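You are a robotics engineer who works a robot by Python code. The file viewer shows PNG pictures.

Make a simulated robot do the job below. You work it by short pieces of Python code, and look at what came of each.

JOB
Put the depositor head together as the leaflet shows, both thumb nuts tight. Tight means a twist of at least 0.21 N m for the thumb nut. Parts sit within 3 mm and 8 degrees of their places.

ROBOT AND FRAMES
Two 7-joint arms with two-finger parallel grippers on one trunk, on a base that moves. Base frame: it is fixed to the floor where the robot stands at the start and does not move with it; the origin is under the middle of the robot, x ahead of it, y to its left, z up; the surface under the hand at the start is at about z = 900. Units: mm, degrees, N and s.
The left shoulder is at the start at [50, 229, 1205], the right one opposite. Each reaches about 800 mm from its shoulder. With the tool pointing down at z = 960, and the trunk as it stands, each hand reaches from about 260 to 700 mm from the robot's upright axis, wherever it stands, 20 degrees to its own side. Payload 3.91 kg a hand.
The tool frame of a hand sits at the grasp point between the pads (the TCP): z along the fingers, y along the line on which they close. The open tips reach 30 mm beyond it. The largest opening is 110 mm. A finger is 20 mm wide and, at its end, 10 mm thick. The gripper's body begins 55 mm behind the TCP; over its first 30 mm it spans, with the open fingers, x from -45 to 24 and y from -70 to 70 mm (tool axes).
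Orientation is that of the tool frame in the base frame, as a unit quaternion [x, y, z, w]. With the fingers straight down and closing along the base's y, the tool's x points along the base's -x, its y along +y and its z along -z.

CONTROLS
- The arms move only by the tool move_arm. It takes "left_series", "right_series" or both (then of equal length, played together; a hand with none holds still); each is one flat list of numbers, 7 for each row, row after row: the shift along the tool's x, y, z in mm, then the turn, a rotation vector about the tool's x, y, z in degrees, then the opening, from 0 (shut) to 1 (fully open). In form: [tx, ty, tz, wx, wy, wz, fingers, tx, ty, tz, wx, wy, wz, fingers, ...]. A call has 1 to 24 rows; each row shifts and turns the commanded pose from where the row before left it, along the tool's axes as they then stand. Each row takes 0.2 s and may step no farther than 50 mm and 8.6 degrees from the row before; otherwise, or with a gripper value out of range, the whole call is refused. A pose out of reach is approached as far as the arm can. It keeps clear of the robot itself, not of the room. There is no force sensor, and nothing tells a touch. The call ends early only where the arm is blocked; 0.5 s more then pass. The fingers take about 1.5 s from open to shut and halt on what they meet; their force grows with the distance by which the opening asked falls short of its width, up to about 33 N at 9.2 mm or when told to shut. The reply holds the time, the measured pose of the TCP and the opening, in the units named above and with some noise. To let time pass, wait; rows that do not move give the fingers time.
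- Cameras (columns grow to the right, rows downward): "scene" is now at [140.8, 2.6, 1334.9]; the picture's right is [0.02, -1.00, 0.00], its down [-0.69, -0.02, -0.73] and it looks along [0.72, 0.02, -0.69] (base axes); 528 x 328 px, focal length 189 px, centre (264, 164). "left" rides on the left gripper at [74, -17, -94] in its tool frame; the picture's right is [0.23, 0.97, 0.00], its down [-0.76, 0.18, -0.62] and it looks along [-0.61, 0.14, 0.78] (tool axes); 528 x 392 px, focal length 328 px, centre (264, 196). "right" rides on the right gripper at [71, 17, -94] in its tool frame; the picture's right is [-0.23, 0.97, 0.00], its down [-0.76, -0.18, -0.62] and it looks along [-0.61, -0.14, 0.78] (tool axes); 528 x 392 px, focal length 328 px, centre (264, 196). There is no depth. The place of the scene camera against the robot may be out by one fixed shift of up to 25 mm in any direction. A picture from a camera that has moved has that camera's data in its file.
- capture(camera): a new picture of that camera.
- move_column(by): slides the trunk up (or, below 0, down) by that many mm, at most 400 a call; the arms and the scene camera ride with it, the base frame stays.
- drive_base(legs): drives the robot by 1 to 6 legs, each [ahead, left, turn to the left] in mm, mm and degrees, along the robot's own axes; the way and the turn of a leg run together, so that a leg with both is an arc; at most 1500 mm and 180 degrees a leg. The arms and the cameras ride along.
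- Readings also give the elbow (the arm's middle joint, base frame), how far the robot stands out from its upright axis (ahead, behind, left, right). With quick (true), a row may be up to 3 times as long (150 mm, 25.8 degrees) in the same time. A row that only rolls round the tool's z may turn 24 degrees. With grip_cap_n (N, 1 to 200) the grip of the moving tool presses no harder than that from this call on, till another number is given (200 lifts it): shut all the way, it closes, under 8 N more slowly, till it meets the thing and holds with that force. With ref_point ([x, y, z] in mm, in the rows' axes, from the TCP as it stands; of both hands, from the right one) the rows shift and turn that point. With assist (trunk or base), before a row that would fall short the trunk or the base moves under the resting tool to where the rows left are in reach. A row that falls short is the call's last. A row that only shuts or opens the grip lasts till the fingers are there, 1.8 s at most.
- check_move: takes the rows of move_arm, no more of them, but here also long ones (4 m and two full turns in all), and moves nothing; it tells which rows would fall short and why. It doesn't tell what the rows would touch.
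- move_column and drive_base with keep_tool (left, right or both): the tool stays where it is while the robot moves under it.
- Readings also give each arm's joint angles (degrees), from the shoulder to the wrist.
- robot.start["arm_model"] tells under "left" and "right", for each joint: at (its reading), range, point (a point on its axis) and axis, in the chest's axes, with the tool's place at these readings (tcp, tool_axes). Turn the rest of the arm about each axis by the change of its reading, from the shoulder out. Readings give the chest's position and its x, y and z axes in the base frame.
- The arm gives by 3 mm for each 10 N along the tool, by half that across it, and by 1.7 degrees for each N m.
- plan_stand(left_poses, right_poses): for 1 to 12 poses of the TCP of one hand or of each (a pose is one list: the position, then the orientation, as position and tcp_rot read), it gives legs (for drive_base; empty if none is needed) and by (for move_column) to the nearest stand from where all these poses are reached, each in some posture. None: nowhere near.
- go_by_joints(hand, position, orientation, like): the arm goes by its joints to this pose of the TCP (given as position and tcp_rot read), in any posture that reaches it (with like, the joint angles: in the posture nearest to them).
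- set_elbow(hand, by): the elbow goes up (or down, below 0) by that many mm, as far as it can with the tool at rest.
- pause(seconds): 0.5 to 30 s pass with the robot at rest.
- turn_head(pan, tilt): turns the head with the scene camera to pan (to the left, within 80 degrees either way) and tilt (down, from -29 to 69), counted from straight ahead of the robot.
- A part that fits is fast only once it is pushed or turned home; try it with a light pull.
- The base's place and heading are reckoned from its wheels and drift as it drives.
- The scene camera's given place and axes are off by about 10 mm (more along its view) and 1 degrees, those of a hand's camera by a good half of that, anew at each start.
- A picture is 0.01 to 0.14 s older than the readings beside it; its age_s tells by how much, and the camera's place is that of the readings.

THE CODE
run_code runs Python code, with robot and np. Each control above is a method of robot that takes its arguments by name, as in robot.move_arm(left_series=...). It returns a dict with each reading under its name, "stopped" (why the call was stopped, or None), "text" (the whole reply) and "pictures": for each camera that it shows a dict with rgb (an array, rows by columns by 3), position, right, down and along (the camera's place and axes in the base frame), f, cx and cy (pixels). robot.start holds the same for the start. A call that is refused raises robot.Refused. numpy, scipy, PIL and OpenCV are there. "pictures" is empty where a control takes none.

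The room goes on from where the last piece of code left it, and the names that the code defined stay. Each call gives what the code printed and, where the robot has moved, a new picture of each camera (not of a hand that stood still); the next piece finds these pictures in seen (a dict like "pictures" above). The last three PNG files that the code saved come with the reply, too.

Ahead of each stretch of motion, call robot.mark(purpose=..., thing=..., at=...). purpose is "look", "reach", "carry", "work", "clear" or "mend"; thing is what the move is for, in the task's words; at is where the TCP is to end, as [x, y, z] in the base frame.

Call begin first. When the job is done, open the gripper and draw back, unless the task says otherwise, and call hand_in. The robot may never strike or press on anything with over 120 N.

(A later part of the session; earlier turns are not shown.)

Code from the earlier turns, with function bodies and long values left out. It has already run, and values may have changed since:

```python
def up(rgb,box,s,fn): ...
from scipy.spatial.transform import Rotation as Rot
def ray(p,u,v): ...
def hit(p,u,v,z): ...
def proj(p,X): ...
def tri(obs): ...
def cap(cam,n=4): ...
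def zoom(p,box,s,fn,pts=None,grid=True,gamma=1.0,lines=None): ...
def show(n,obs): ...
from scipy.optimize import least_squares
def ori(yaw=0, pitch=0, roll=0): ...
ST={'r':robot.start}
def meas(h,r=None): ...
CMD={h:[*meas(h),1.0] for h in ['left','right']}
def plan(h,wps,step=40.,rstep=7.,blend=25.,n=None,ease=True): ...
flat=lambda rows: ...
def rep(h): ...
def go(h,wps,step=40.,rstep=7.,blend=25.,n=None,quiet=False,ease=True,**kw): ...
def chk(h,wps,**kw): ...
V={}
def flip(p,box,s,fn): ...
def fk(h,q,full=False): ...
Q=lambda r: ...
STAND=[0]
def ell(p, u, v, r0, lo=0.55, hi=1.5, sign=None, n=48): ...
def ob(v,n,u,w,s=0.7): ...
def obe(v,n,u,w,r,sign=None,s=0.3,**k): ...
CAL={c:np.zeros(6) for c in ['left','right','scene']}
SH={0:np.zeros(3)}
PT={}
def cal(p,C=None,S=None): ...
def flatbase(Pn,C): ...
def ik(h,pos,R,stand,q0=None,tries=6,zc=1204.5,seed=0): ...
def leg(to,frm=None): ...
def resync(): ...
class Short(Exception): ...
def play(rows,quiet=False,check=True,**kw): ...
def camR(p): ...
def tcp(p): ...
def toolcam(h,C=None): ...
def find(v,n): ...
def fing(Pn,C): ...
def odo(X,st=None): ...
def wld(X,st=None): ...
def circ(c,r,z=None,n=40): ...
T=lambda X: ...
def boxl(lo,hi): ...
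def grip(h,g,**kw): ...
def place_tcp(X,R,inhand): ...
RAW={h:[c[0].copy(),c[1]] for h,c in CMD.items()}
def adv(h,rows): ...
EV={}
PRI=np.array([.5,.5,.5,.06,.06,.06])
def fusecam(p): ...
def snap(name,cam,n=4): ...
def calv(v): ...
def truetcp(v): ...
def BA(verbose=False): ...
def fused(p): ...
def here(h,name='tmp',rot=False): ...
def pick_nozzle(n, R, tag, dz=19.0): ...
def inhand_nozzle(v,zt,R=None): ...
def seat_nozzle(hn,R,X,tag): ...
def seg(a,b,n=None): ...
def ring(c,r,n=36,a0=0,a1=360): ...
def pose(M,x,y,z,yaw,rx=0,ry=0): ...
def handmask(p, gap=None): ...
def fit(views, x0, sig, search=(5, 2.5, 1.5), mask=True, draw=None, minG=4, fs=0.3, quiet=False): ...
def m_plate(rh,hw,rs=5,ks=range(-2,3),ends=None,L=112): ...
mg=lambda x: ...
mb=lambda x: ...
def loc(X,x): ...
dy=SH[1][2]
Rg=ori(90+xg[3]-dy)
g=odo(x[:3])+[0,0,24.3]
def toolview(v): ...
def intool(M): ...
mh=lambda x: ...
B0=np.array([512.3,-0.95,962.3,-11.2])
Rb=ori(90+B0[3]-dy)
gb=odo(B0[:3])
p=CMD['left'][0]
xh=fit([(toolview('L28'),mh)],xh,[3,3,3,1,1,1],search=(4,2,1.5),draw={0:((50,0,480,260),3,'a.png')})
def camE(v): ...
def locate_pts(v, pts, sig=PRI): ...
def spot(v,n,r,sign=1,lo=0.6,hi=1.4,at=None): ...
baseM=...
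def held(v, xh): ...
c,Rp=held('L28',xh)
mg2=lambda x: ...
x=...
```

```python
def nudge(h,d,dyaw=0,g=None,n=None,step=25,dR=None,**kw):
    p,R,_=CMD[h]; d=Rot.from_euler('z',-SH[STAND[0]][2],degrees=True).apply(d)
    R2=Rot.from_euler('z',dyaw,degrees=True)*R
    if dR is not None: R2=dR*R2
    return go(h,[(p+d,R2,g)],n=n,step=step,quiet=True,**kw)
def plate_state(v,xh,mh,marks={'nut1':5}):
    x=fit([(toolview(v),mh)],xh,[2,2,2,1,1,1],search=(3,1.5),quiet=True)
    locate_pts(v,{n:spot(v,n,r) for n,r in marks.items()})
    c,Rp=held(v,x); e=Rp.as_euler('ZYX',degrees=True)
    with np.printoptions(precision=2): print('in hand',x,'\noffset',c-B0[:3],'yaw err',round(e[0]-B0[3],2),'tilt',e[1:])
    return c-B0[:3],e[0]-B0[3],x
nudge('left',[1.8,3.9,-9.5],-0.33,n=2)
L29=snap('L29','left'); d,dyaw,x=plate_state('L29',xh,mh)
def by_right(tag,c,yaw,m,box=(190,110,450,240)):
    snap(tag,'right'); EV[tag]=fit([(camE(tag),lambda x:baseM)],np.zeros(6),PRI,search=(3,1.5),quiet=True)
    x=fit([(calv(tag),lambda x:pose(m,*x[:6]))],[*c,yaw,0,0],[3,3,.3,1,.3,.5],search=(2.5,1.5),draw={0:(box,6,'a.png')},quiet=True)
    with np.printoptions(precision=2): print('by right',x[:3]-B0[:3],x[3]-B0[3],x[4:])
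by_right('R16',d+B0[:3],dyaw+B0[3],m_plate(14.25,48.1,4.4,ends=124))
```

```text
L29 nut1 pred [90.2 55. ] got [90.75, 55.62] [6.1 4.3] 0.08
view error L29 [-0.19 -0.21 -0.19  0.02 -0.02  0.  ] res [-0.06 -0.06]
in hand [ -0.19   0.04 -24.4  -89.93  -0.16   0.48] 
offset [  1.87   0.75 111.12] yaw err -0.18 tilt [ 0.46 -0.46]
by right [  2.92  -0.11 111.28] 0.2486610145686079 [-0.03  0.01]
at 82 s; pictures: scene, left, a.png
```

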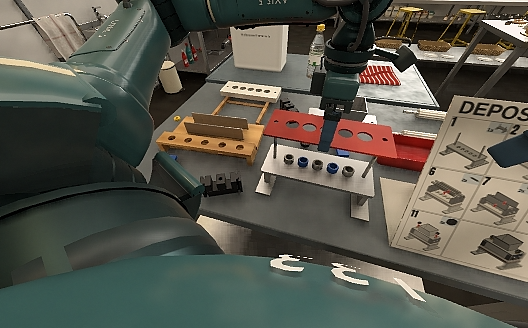

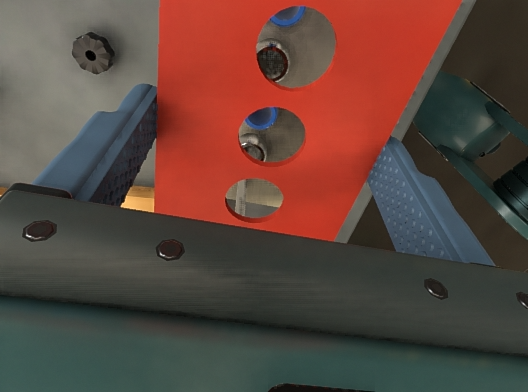

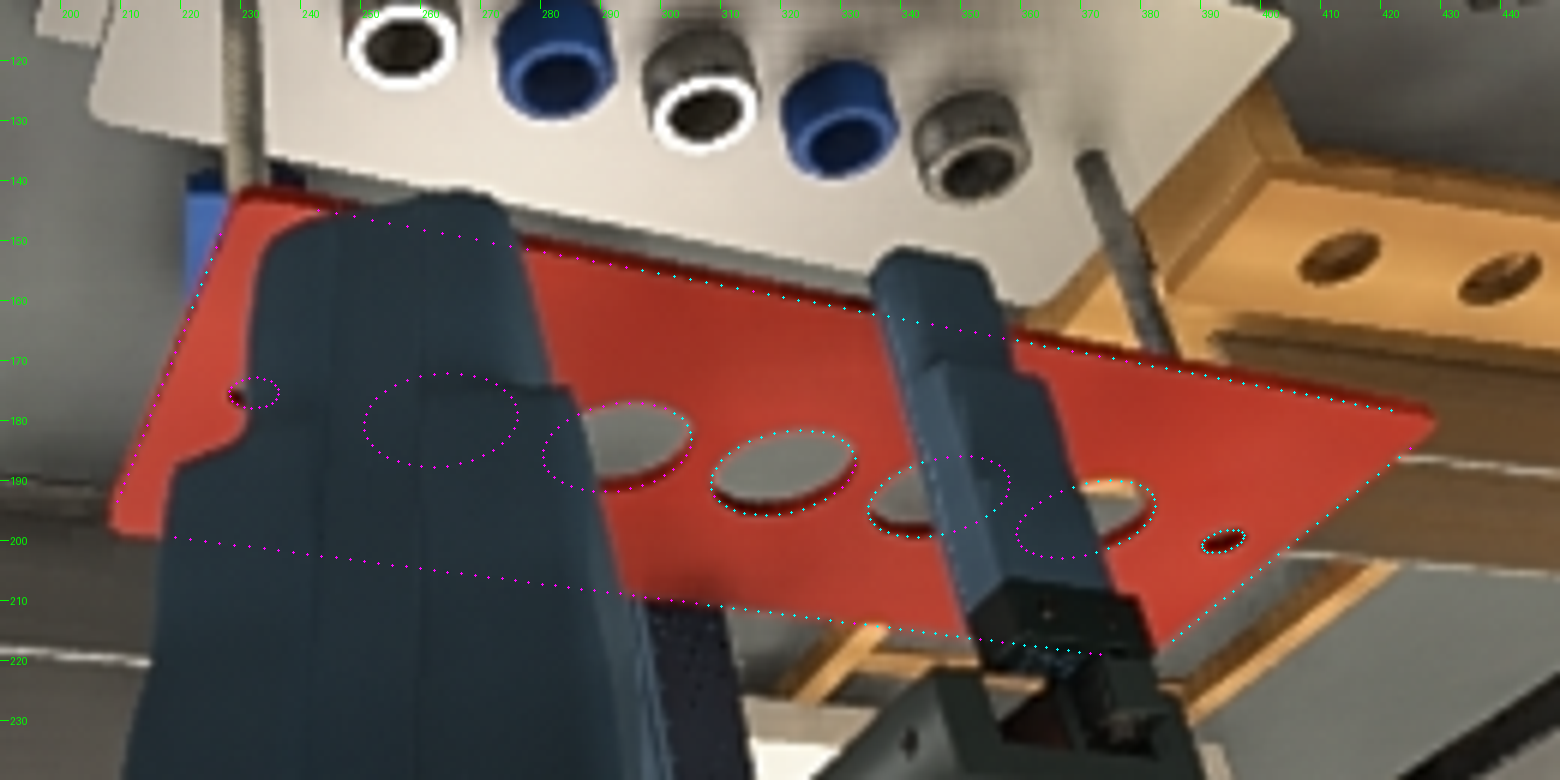

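```python
prev=None
for k,p in V.items():
    if p['cam']=='left' and 'raw' in p and k!='tmp':
        a,R=fused(p); e=a-p['raw'][0]
        print(k.ljust(5),'raw',p['raw'][0],'err',e,'rot',np.round((R*p['raw'][1].inv()).as_rotvec(degrees=True),2).tolist(),'J',p['J'])
```

```text
L8    raw [497.8 -74.4 996.3] err [ 1.3  0.8 -0.8] rot [0.05, 0.02, -0.01] J [106.0, 31.5, -113.9, 103.9, -80.0, 71.8, 2.6]
L9    raw [ 587.   207.6 1025. ] err [ 2.5 -0.7 -0.8] rot [-0.13, -0.15, -0.39] J [117.2, 87.1, -116.9, 119.2, -88.8, 89.5, -28.2]
L10   raw [583.9 208.1 975. ] err [2.7 0.6 0.1] rot [0.06, -0.1, -0.32] J [110.9, 86.8, -119.9, 119.1, -93.5, 81.5, -27.7]
L10g  raw [583.9 208.1 975. ] err [0.7 0.3 0.9] rot [0.09, 0.05, -0.4] J [110.9, 86.8, -119.9, 119.2, -93.4, 81.6, -27.7]
L11   raw [ 502.5  -38.3 1054.9] err [0.4 0.7 1. ] rot [0.33, -0.14, -0.2] J [112.5, 39.0, -109.8, 109.5, -75.2, 79.9, 0.2]
L12   raw [504.6 -37.7 996.8] err [ 1.2  0.1 -1.7] rot [0.36, -0.03, -0.19] J [106.8, 38.1, -114.2, 109.3, -81.6, 73.3, 1.3]
L12o  raw [504.6 -37.7 996.8] err [ 1.9 -0.8 -1.6] rot [0.32, -0.07, -0.2] J [106.8, 37.9, -114.2, 109.2, -81.6, 73.3, 1.3]
L13   raw [ 604.   370.9 1026.7] err [ 1.1  0.2 -2.7] rot [0.07, 0.09, -0.28] J [119.2, 110.5, -108.6, 110.8, -96.1, 102.0, -58.6]
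L14   raw [603.7 371.3 976.4] err [ 3.  -0.1 -0.4] rot [0.17, -0.04, -0.29] J [118.4, 111.4, -117.2, 109.9, -99.7, 93.1, -59.3]
L14g  raw [603.7 371.3 976.4] err [ 2.7 -0.3 -0.4] rot [0.12, -0.05, -0.3] J [118.4, 111.5, -117.0, 110.0, -99.6, 93.1, -59.3]
L15   raw [ 509.5   -2.4 1055.4] err [-0.  -1.2 -1.5] rot [0.23, -0.01, -0.26] J [110.5, 46.6, -107.2, 114.3, -78.1, 82.7, -1.0]
L16   raw [512.1  -3.8 997.9] err [ 1.   0.3 -1.4] rot [0.28, -0.02, -0.32] J [103.8, 46.1, -110.3, 114.0, -85.3, 77.1, -0.3]
L16o  raw [512.1  -3.8 997.9] err [ 1.3  0.2 -1.3] rot [0.27, -0.02, -0.31] J [103.8, 46.1, -110.3, 114.0, -85.3, 77.1, -0.3]
L17   raw [ 591.7  262.  1026.4] err [ 0.7 -1.1  0.5] rot [0.04, 0.07, 0.02] J [111.6, 96.3, -107.9, 118.5, -90.2, 94.2, -37.1]
L18   raw [592.  263.4 973.6] err [ 1.6 -0.6  1.9] rot [0.08, 0.02, 0.07] J [105.4, 96.2, -112.3, 117.7, -94.7, 84.7, -37.5]
L18g  raw [592.  263.4 973.6] err [ 1.5 -0.9  1.9] rot [0.07, 0.04, 0.05] J [105.4, 96.2, -112.2, 117.7, -94.6, 84.7, -37.6]
L19   raw [ 518.2   33.3 1053.1] err [-0.   0.4 -1.8] rot [-0.01, -0.09, 0.1] J [110.6, 54.1, -107.9, 118.3, -80.0, 83.5, -3.8]
L20   raw [518.   32.8 997.6] err [ 2.3  0.5 -1.2] rot [0.12, -0.09, 0.1] J [103.9, 53.4, -110.8, 118.3, -87.2, 77.9, -2.5]
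L20o  raw [518.   32.8 997.6] err [ 2.6  0.6 -1.4] rot [0.11, -0.18, -0.34] J [103.9, 53.4, -110.8, 118.3, -87.3, 77.9, -3.0]
L21   raw [ 608.3  421.4 1024.5] err [ 3.9  0.6 -0.8] rot [0.05, -0.19, -0.23] J [109.9, 110.8, -103.2, 109.6, -105.6, 103.0, -62.6]
L22   raw [607.2 421.7 973.8] err [ 2.4 -0.   2.7] rot [0.25, -0.29, -0.26] J [106.0, 110.9, -109.1, 109.2, -107.4, 93.8, -60.7]
L22g  raw [607.2 421.7 973.8] err [ 1.9 -0.4  3.6] rot [-0.04, -0.09, -0.41] J [106.0, 110.8, -109.0, 109.1, -107.0, 93.8, -60.9]
L23   raw [ 523.2   61.4 1055.4] err [2.3 0.3 0.5] rot [0.21, 0.09, -0.03] J [103.8, 52.9, -99.5, 116.9, -82.4, 99.8, -2.6]
L24   raw [ 523.6   59.7 1001. ] err [ 2.1  1.2 -1.3] rot [0.53, -0.04, -0.06] J [97.2, 52.2, -102.7, 116.9, -89.4, 94.4, -1.6]
L24o  raw [ 523.6   59.7 1001. ] err [ 1.2  0.3 -1.7] rot [0.13, -0.05, -0.02] J [97.1, 52.2, -102.6, 117.1, -89.7, 93.9, -1.3]
L25   raw [ 797.9  183.8 1071.3] err [ 0.9  0.3 -1. ] rot [0.11, -0.02, -0.21] J [100.4, 56.4, -97.5, 55.9, -86.1, 94.3, -62.1]
L26   raw [819.  258.9 958.5] err [ 1.6 -0.9  0.4] rot [0.26, 0.05, -0.21] J [86.5, 59.3, -97.4, 46.3, -84.1, 81.3, -78.0]
L27   raw [818.4 260.7 939.8] err [ 2.2  0.2 -0.9] rot [0.29, 0.02, -0.12] J [84.1, 59.1, -97.3, 45.7, -83.5, 79.0, -78.4]
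L28   raw [ 511.2   -3.7 1109.5] err [-0.9 -3.4 -2.4] rot [0.33, -0.02, 0.03] J [105.7, 46.5, -92.3, 111.5, -76.5, 94.7, -0.3]
L29   raw [ 513.     0.2 1100. ] err [ 1.1 -1.5 -2.2] rot [-0.16, 0.04, -0.11] J [104.7, 48.0, -92.7, 112.3, -77.8, 93.6, -1.5]
at 82 s; pictures: none, as the robot has not moved
```

```python
nudge('left',[-2.0,-0.5,-1.0],0.05,n=2,dR=Rot.from_rotvec([0.25,0,0],degrees=True))
L30=snap('L30','left'); d,dyaw,x=plate_state('L30',xh,mh)
by_right('R17',d+B0[:3],dyaw+B0[3],m_plate(14.25,48.1,4.4,ends=124))
print(fused('L30')[0]-V['L30']['raw'][0],V['L30']['J'])
```

```text
L30 nut1 pred [87.3 52.5] got [87.32, 52.39] [6.2 4.3] 0.08
view error L30 [-0.01  0.04  0.01 -0.    0.   -0.  ] res [-0.    0.01]
in hand [ -0.31   0.09 -24.28 -89.93  -0.19   0.25] 
offset [  0.16   1.43 110.83] yaw err -0.14 tilt [0.4 0.1]
by right [  0.88   1.22 111.  ] 0.0896165439627854 [0.31 0.15]
[ 1.8 -0.8 -1.6] [104.7, 47.8, -92.8, 112.5, -77.6, 93.9, -1.2]
at 83 s; pictures: scene, a.png
```

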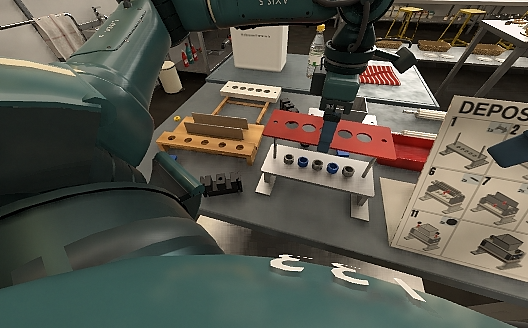

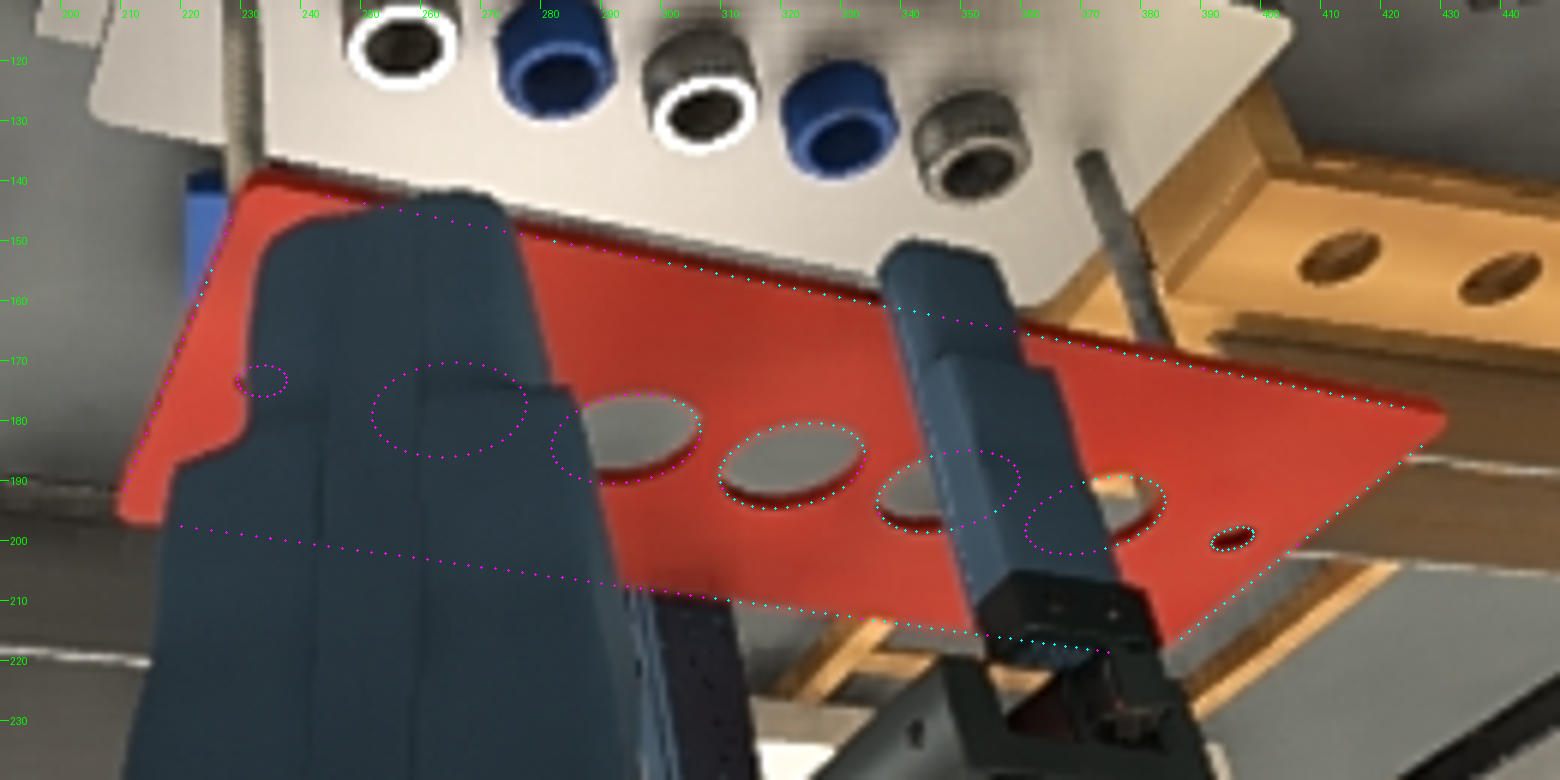

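```python
p,R,_=CMD['left']
go('left',[(p+[-0.3,-1.0,-2],R),(p+[-0.3,-1.0,-10],R)],n=3,quiet=True)
L31=snap('L31','left'); d,dyaw,x=plate_state('L31',xh,mh)
by_right('R18',d+B0[:3],dyaw+B0[3],m_plate(14.25,48.1,4.4,ends=124))
S5=snap('S5','scene'); zoom(S5,(250,90,410,200),7,'b.png')
```

```text
L31 nut1 pred [80.8 57.6] got [81.51, 57.63] [6.4 4.4] 0.03
view error L31 [-0.26  0.04 -0.13  0.   -0.02 -0.01] res [-0.07  0.01]
in hand [ -0.33   0.12 -24.22 -89.93  -0.12   0.16] 
offset [ -1.07   0.41 101.19] yaw err -0.17 tilt [0.26 0.1 ]
by right [ -1.62  -0.   101.36] -1.0333901394927398 [ 0.19 -0.42]
at 84 s; pictures: scene, left, a.png, b.png
```

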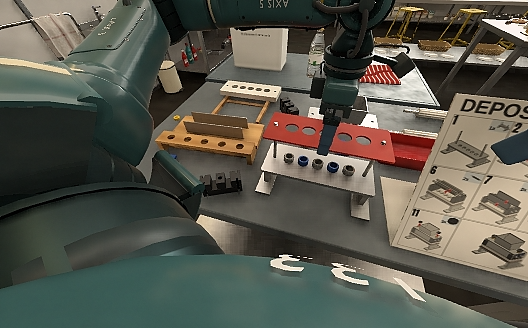

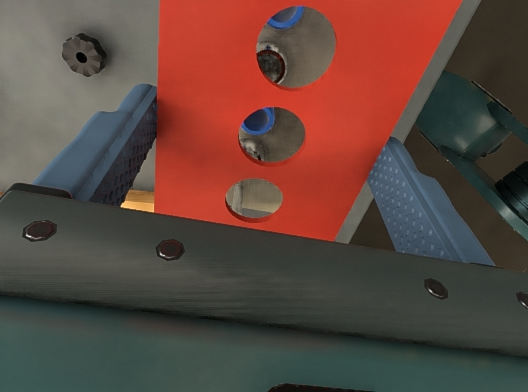

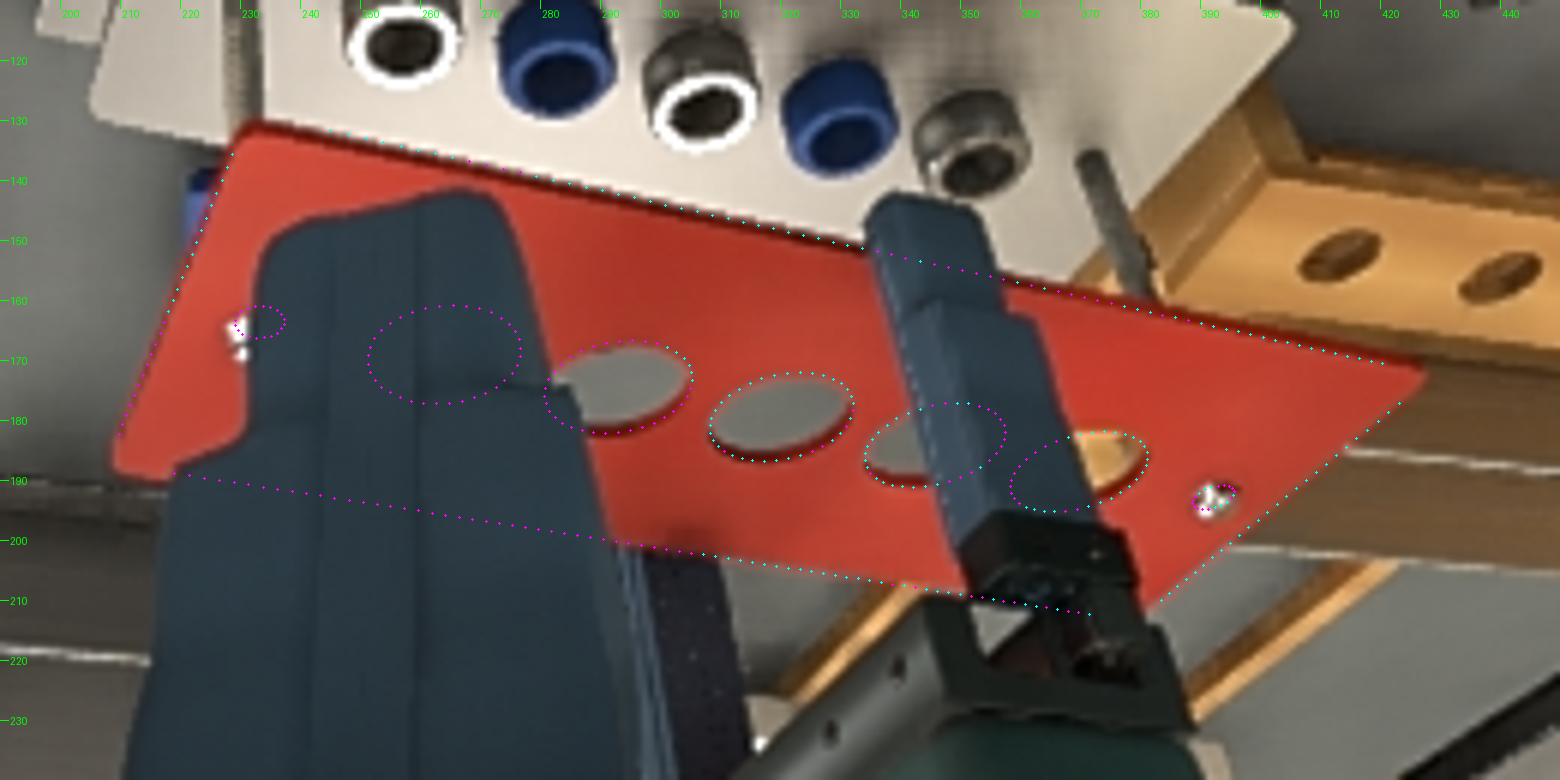

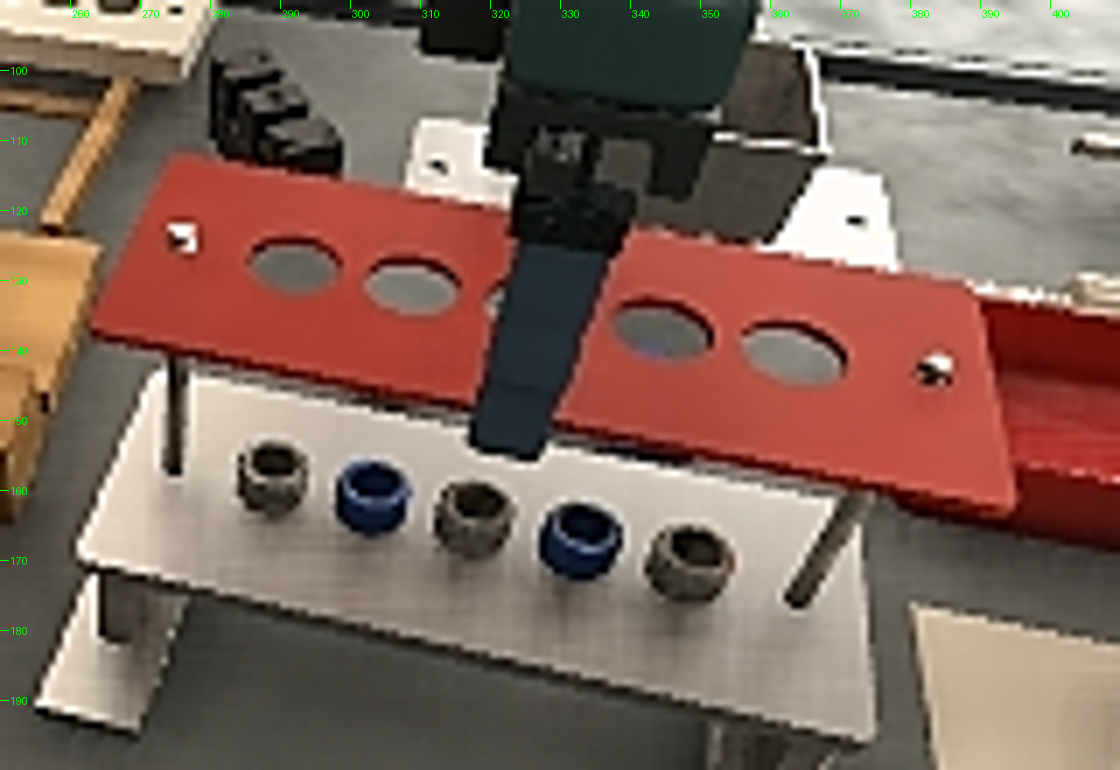

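```python
p,R,_=CMD['left']
go('left',[(p+[0.4,-0.2,-30],R),(p+[0.4,-0.2,-93.5],R)],step=18,quiet=True)
L32=snap('L32','left'); x=fit([(toolview('L32'),mh)],xh,[2,2,2,1,1,1],search=(3,1.5),quiet=True); c,Rp=held('L32',x); print(x,c-B0[:3],Rp.as_euler('ZYX',degrees=True))
snap('R19','right'); zoom(cal('R19'),(190,50,420,200),6,'a.png',lines=[baseM[:74,0],baseM[74:148,0]])
```

```text
[ -0.3   0.1 -24.4 -89.9  -0.2   0.4] [0.  0.4 8.2] [-11.2   0.4  -0.1]
at 85 s; pictures: scene, left, a.png
```

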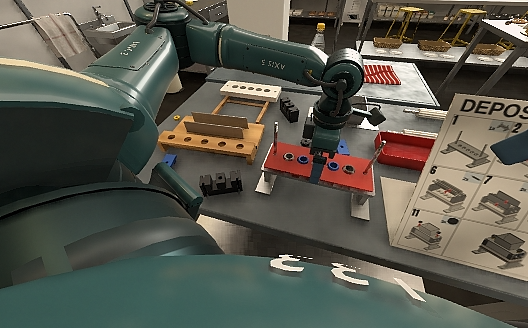

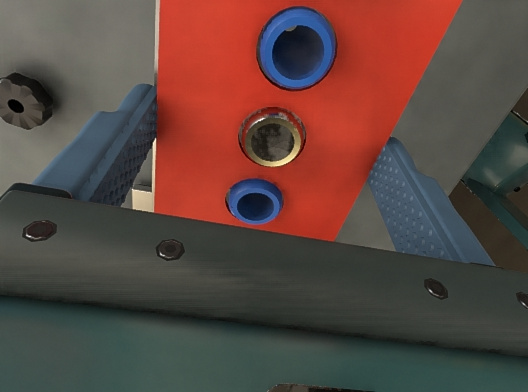

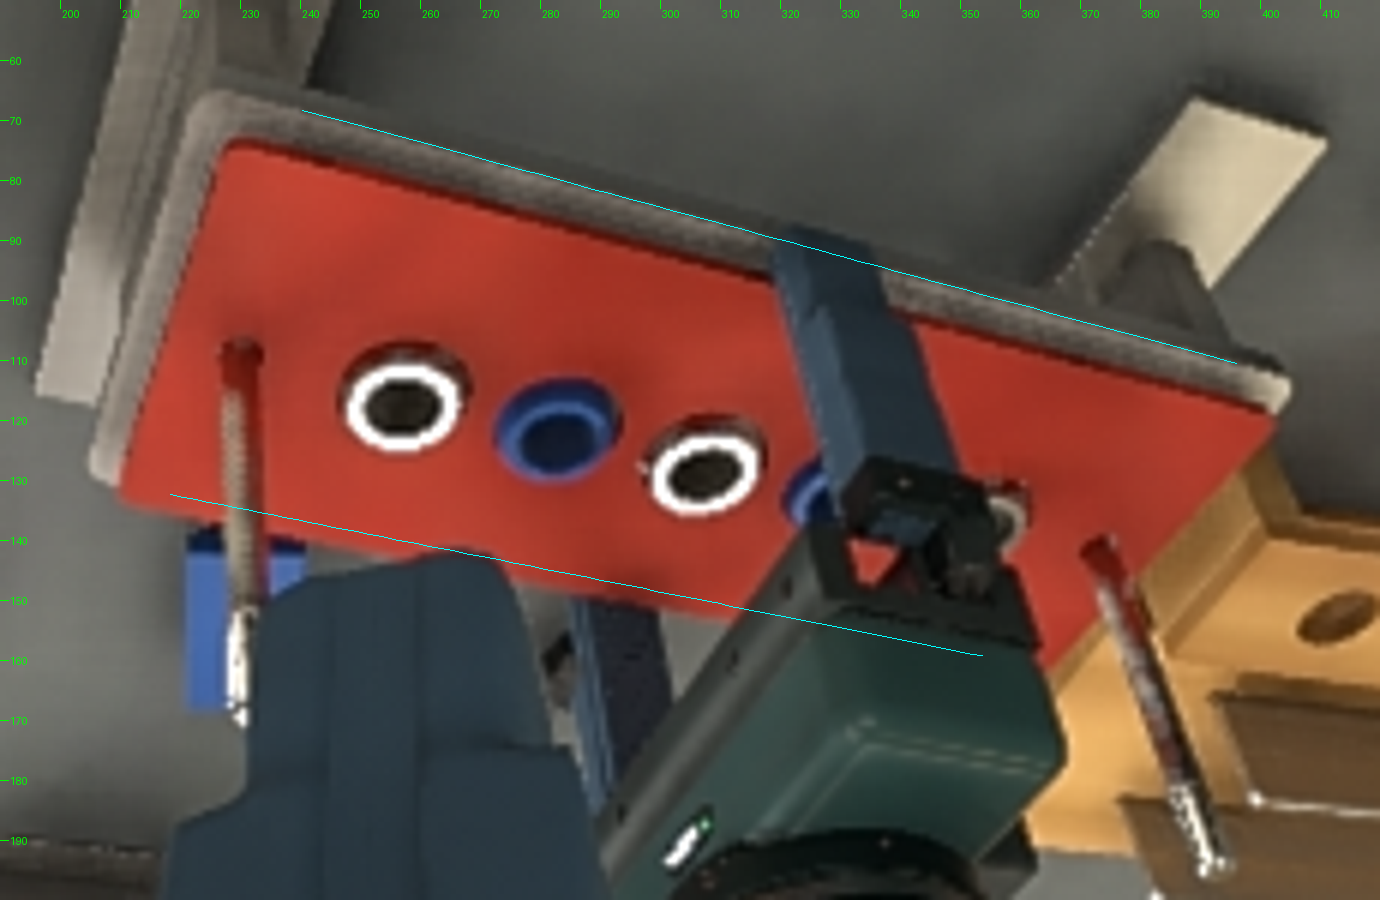

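```python
nudge('left',[0,0,-1.8],n=1)
robot.mark(purpose="clear", thing="red gasket", at=(CMD['left'][0]+[0,0,110]).tolist())
grip('left',1.0)
L33=snap('L33','left'); x=fit([(cal('L33'),lambda x:pose(m_plate(14.25,48.1,4.4),*x))],[*B0[:2],965.3,B0[3],0,0],[2,2,3,1,1,1],search=(4,2,1.5)); print(x[:4]-B0)
q=cal('L25'); print([hit(q,u,v,932) for u,v in [(39,52),(45,100),(112,10),(112,70)]])
mw=lambda x:pose(m_plate(x[4],x[5],4.5,ends=124),*x[:4])
xw=fit([(cal('L25'),mw),(cal('R4'),mw)],[958,238,932,-10,14.2,48],[10,10,4,3,1,3],search=(8,4,2,1.5),draw={0:((0,0,160,220),5,'a.png'),1:((290,215,410,265),9,'b.png')})
```

```text
gap 109.8 t 86.5
fit [512.8   -0.32 965.31 -11.31   0.04   0.32] +- [0.04 0.05 0.08 0.05 0.12 0.15] [(147, 0.24)]
[ 0.5  0.6  3.  -0.1]
[array([953.8, 202.1, 932. ]), array([960.3, 237.4, 932. ]), array([899.6, 170.4, 932. ]), array([906.3, 209. , 932. ])]
Traceback (most recent call last):
  File "code45", line 8, in <module>
    xw=fit([(cal('L25'),mw),(cal('R4'),mw)],[958,238,932,-10,14.2,48],[10,10,4,3,1,3],search=(8,4,2,1.5),draw={0:((0,0,160,220),5,'a.png'),1:((290,215,410,265),9,'b.png')})
  File "code35", line 48, in fit
    sol=least_squares(res,x,x_scale=np.minimum(sig,1)); x=sol.x
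  File "code35", line 45, in res
    q=cam(x) if callable(cam) else cam; d=((proj(q,mod(x)[:,0])-t)*nn).sum(1)[ok]/fs
                                            ~~~~~~~~~~~~~~~~~~~^~
ValueError: operands could not be broadcast together with shapes (422,2) (420,2)
at 87 s; pictures: scene, left
```

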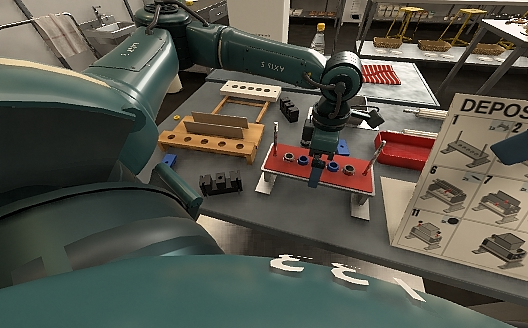

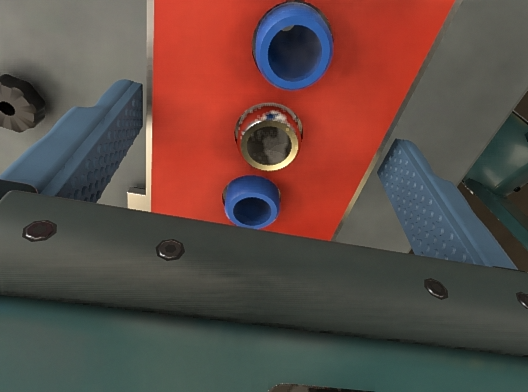

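```python
def m_plate(rh,hw,rs=5,ks=range(-2,3),ends=None,L=112):
    M=[ring([0,36*k,0],rh) for k in ks]+[ring([0,s*107.7,0],rs,20) for s in(-1,1)]+[seg([s*hw,-L,0],[s*hw,L,0],74) for s in(-1,1)]
    if ends: M+=[seg([-hw+8,s*ends,0],[hw-8,s*ends,0],26) for s in(-1,1)]
    return np.concatenate(M)
xw=fit([(cal('L25'),mw),(cal('R4'),mw)],[960,237,932,-10,14.2,48],[10,10,4,3,1,3],search=(6,4,2,1.5),draw={0:((0,0,160,220),5,'a.png'),1:((290,215,410,265),9,'b.png')})
print(hit(cal('R2'),350,80,902),hit(cal('R2'),502,57,902))
print(tri([(cal('S4'),289.5,104.3),(cal('R4'),299.3,224.3),(cal('S0'),252.6,113.3)]))
print('shoulder now',np.array(ST['r']['chest position'])+Rot.from_euler('z',-35.9,degrees=True).apply([50,229,0]))
for pose_ in [[962,233,945]]:
    for yaw in (80,-100):
        print(robot.plan_stand(left_poses=[[*pose_,*Q(ori(yaw))]])['text'],robot.plan_stand(right_poses=[[*pose_,*Q(ori(yaw))]])['text'])
```

```text
fit [960.34 238.19 931.61  -9.94  14.2   48.06] +- [0.13 0.08 0.13 0.08 0.04 0.09] [(88, 0.1), (352, 0.2)]
[ 753.8 -243.3  902. ] [792.4  -0.8 902. ]
(array([845.7,  76.9, 935.7]), [[0.4, 0.4], [-0.4, 0.9], [-0.6, 0.1]])
shoulder now [ 247.5  247.2 1204. ]
legs: [[150.0, 1050.0, 0.0], [0.0, 0.0, -90.0]]
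by: 0.0 legs: [[150.0, 1050.0, 0.0]]
by: 0.0
legs: [[150.0, 1050.0, 0.0], [0.0, 0.0, -90.0]]
by: 0.0 legs: [[150.0, 1050.0, 0.0]]
by: 0.0
at 87 s; pictures: scene, a.png, b.png
```

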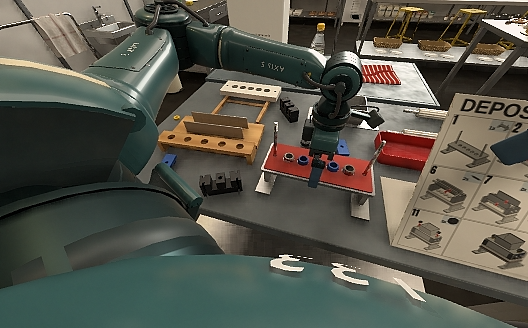

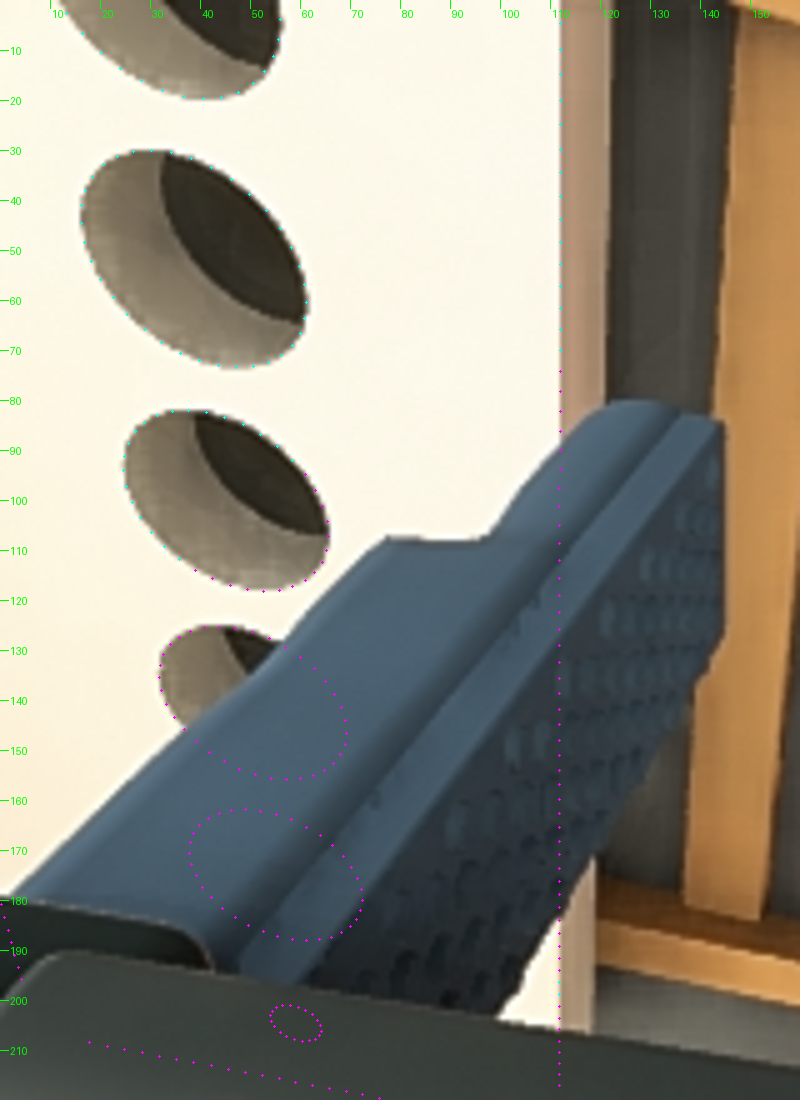

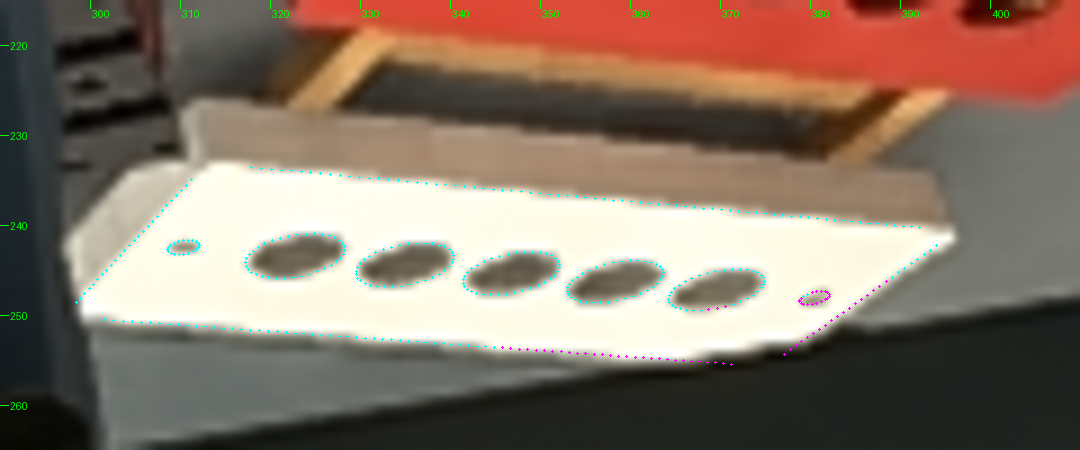

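```python
q=calv('L21'); cn=hit(q,394,209,900); print('corner',cn,hit(q,100,140,900),hit(q,527,87,900))
q=calv('L0'); print(hit(q,400,38,900),hit(q,520,104,900), hit(calv('R4'),440,10,900),hit(calv('R4'),520,44,900))
q=cal('S2')
for n,u,v in [('bin foot',105,197),('bin foot2',142,172),('rack foot',146,147),('rack foot',158,155),('rack foot2',188,125),('rack foot3',200,130),('leg foot',218,259),('white bin',228,104)]: print(n,hit(q,u,v,0))
print('bin top',hit(q,12,115,650),hit(q,105,105,650))
q=cal('S1'); print('FR corner',hit(q,351,177,900))
zoom(V['S2'],(0,40,280,280),4,'a.png',gamma=0.6)
zoom(V['S1'],(300,0,528,200),5,'b.png',gamma=0.6)
```

```text
corner [462.2 584.2 900. ] [742.1 540.7 900. ] [434.8 438.6 900. ]
[397.9 273.5 900. ] [437.  475.2 900. ] [377.5 142.1 900. ] [406.1 284.5 900. ]
bin foot [ 574.6 1776.3    0. ]
bin foot2 [ 934.2 1725.2    0. ]
rack foot [1270.5 2027.5    0. ]
rack foot [1204.7 1778.9    0. ]
rack foot2 [1860.1 1884.4    0. ]
rack foot3 [1809.9 1650.1    0. ]
leg foot [484.4 548.    0. ]
white bin [2634.9 1697.5    0. ]
bin top [ 653.7 2393.6  650. ] [1035.1 1862.7  650. ]
FR corner [ 248.5 -578.7  900. ]
at 87 s; pictures: a.png, b.png
```

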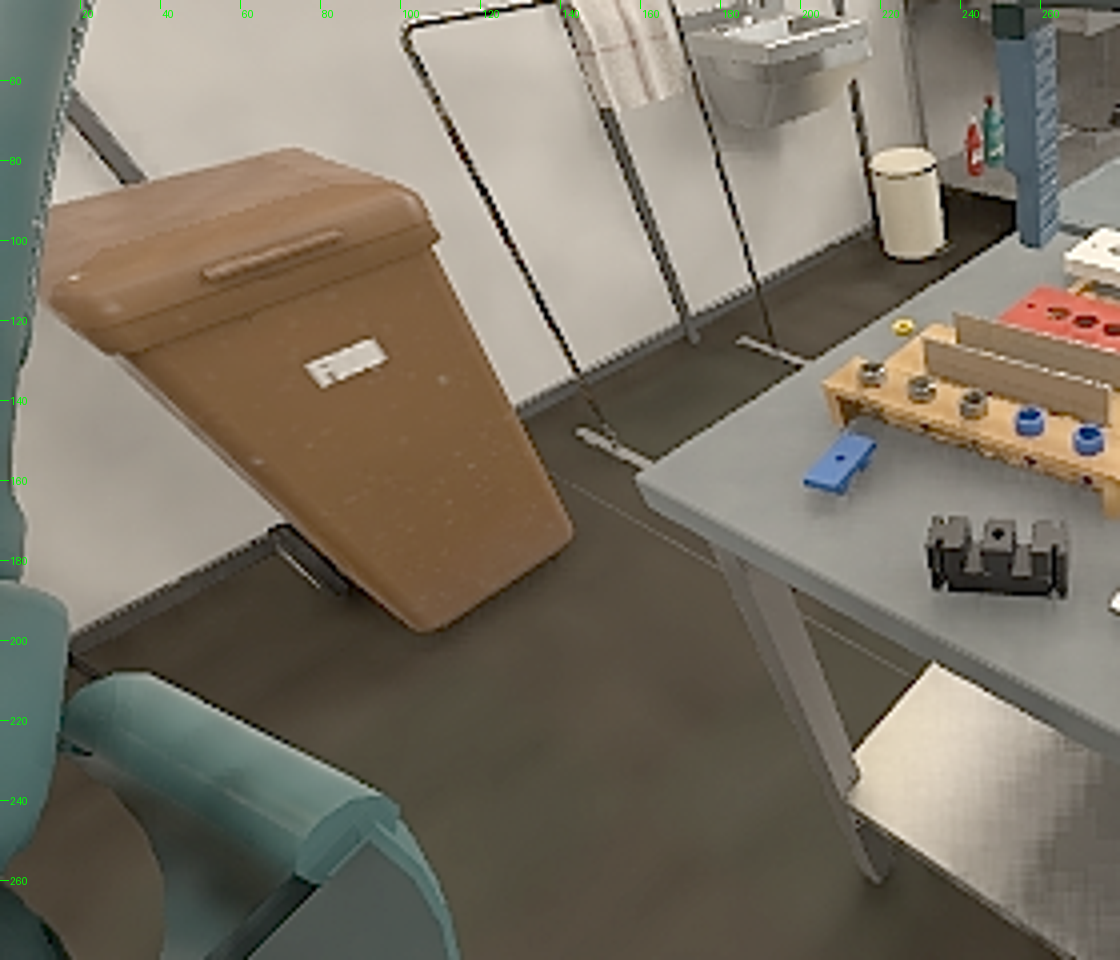

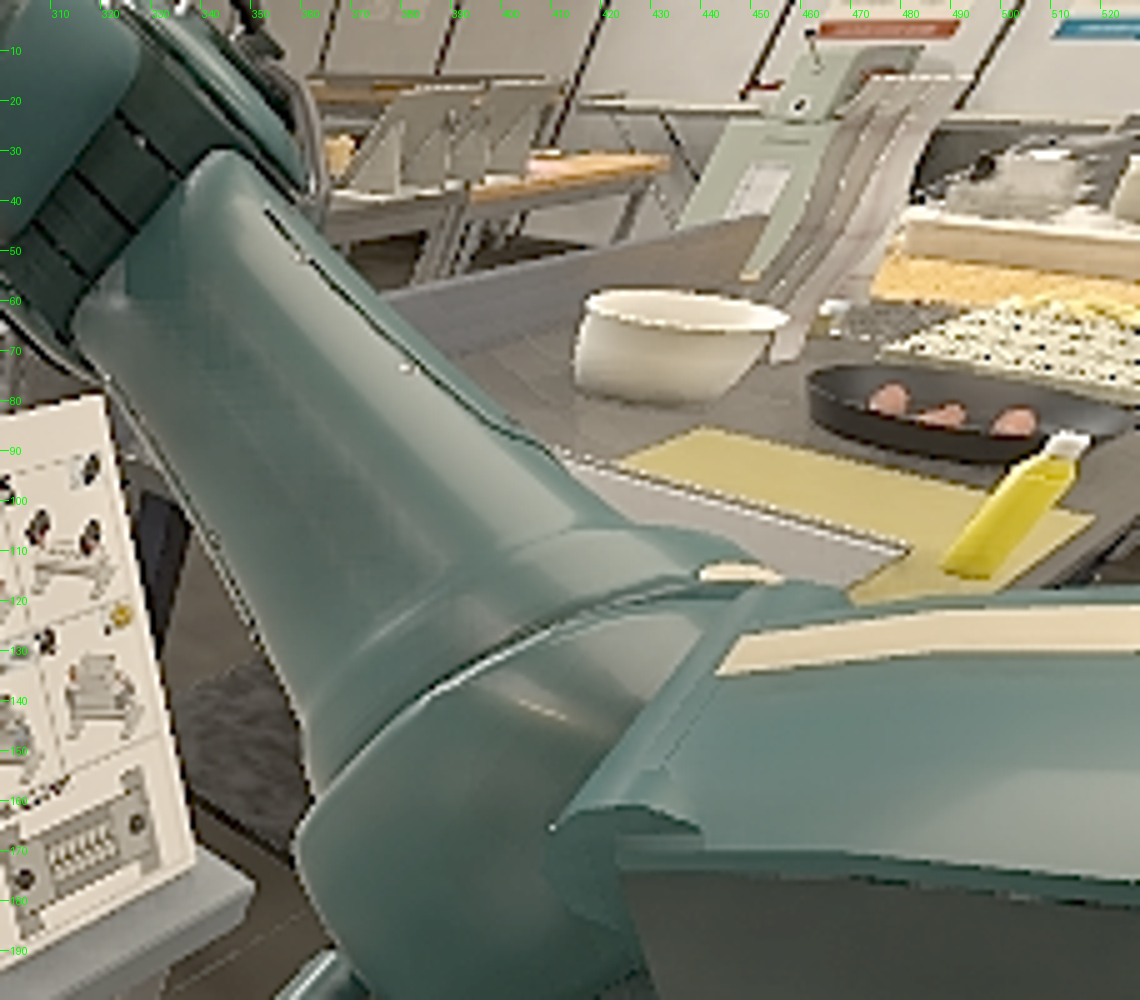

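```python
TO=np.array([355,-7.]); Ta=np.array([0.9833,-0.182]); Tb=np.array([0.182,0.9833])
def tbl(d,l): return TO+d*Ta+l*Tb
def totbl(X): X=np.asarray(X)[:2]-TO; return np.array([X@Ta,X@Tb])
Cst=(*tbl(130,922),-116)
print(Cst,ik('left',[962,236,945],ori(80),Cst,q0=[84,59,-97,60,-83,79,0]),ik('left',[945,175,1070],ori(80),Cst,q0=[84,59,-97,60,-83,79,0]))
here('left')
p=CMD['left'][0]
robot.mark(purpose="clear", thing="red gasket", at=(p+[0,0,150]).tolist())
go('left',[(p+[0,0,150],None)])
L34=snap('L34','left'); R20=snap('R20','right')
def route(pts):
    f=ST['r']['robot x, y, heading']; L=[]
    for p in pts: L.append(leg(p,f)); f=p
    return L
legs=route([(*tbl(-322,600),-36),(*tbl(0,925),-116),Cst]); print(legs)
zoom(cal('R20'),(190,50,420,200),6,'a.png')
```

```text
(np.float64(650.633), np.float64(875.9426), -116) (np.float64(0.001342997723652248), array([ 76. ,  75.6, -85. ,  72.6, -90.8,  80.9,  12.9]), array([1058.7,  516.7, 1182.9])) (np.float64(0.0006762856168863988), array([100.1,  61.7, -95.9,  50.3, -88.3,  95.4,   4.5]), array([1000.1,  469.2, 1231.3]))
left at [ 513.4   -1.1 1143. ] err [ 1.7 -0.8  2.8] rot err [-0.4  0.   0.2] gap 109.8 J [110.5, 46.4, -90.8, 109.0, -71.9, 98.6, -2.2] elb [544.8, 290.7, 1282.8] t 87.9
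[[-262.50965401170083, 490.37137719456143, -0.10000000000000142], [-176.2838251571221, 464.57339896353346, -80.0], [-31.880374984137916, 126.06621497403957, 0.0]]
at 88 s; pictures: scene, left, a.png
```

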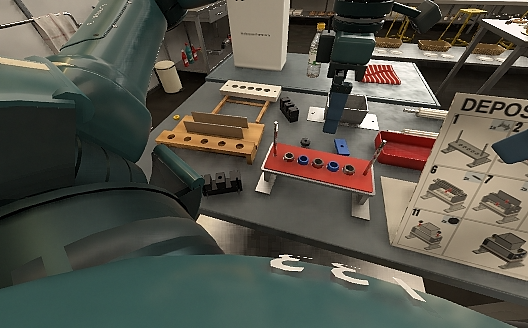

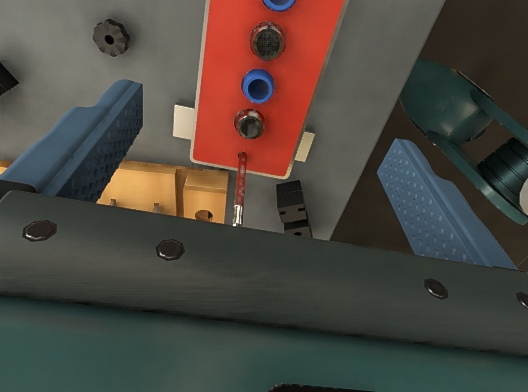

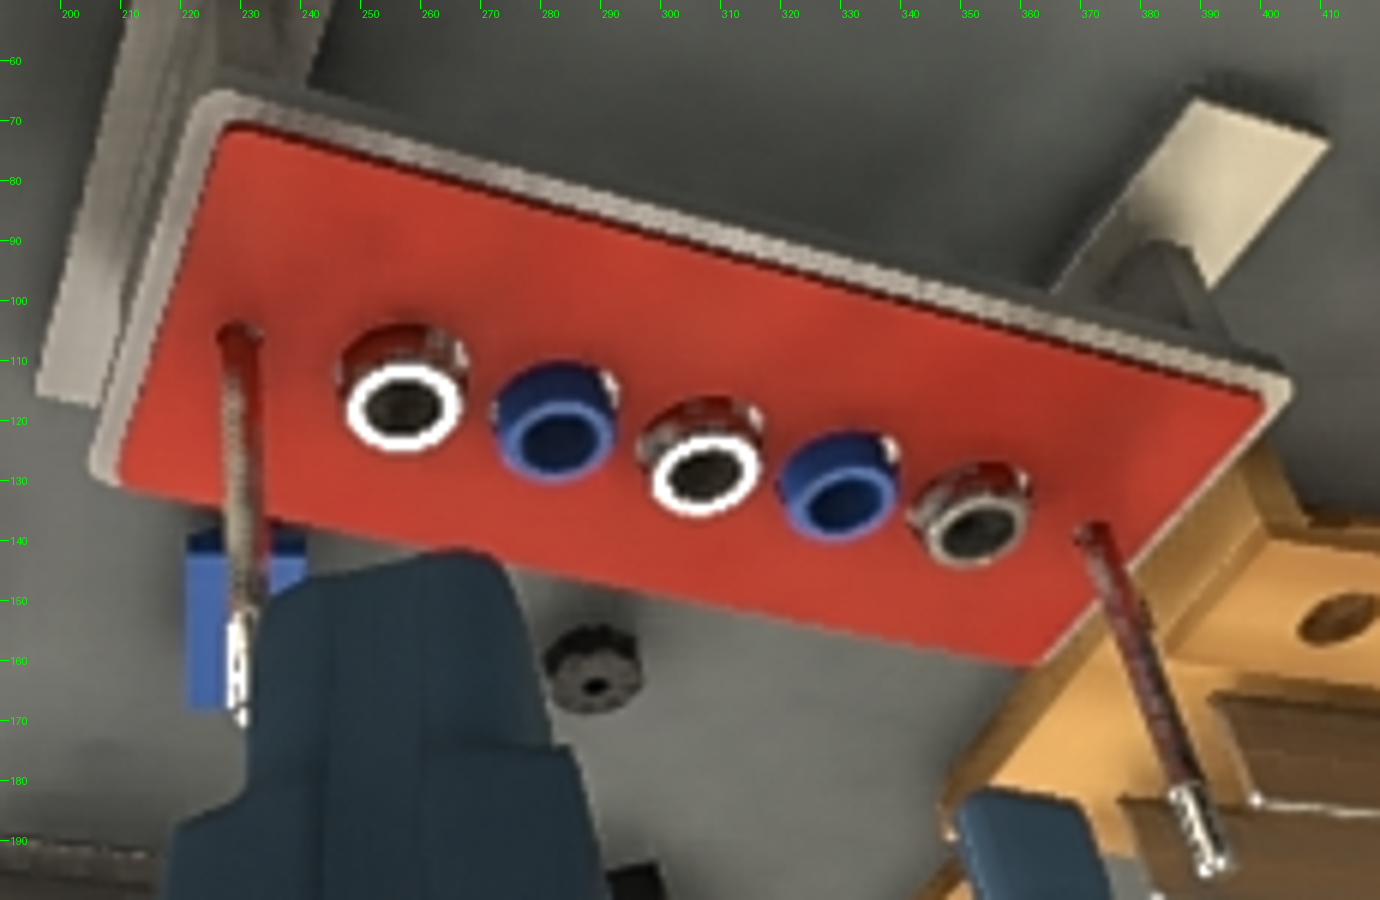

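```python
robot.mark(purpose="reach", thing="white plate", at=[635,425,1143])
r=robot.drive_base(legs=legs); ST['r']=r; print(r['text'])
def after_drive(n):
    resync()
    for h in RAW: RAW[h]=list(CMD[h][:2])
    SH[n]=SH[STAND[0]].copy(); STAND[0]=n
after_drive(2)
L35=snap('L35','left');R21=snap('R21','right');S6=snap('S6','scene')
zoom(cal('L35'),(0,0,528,280),3,'a.png',pts=[PT[n] for n in PT])
zoom(cal('R21'),(0,0,528,280),3,'b.png',pts=[PT[n] for n in PT])
```

```text
time: 98.4
left_position: [646.8, 438.6, 1142.1]
left_tcp_rot: [0.017, 1.0, 0.0, 0.0]
left_finger_gap: 109.8
left_joint angles: [110.5, 46.4, -90.8, 109.1, -72.0, 98.5, -2.1]
left_elbow: [943.8, 459.4, 1283.3]
right_position: [503.8, 602.1, 1219.7]
right_tcp_rot: [0.489, 0.858, -0.075, 0.135]
right_finger_gap: 0.0
right_joint angles: [122.3, 29.5, -82.8, 117.0, -64.3, 81.9, -145.1]
right_elbow: [214.1, 790.9, 1356.0]
trunk travel left (down, up): [-423.0, 80.0]
robot x, y, heading: [663.1, 889.9, -115.9]
stands out: [481.0, 295.0, 499.0, 424.0]
chest position: [664.5, 887.3, 1203.0]
chest axes: [[-0.4384, -0.8988, 0.0], [0.8988, -0.4384, 0.0007], [-0.0006, 0.0003, 1.0]]
head pan, tilt: [42.0, 47.9]
cut short: leg 2
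at 98 s; pictures: scene, right, left, a.png, b.png
```

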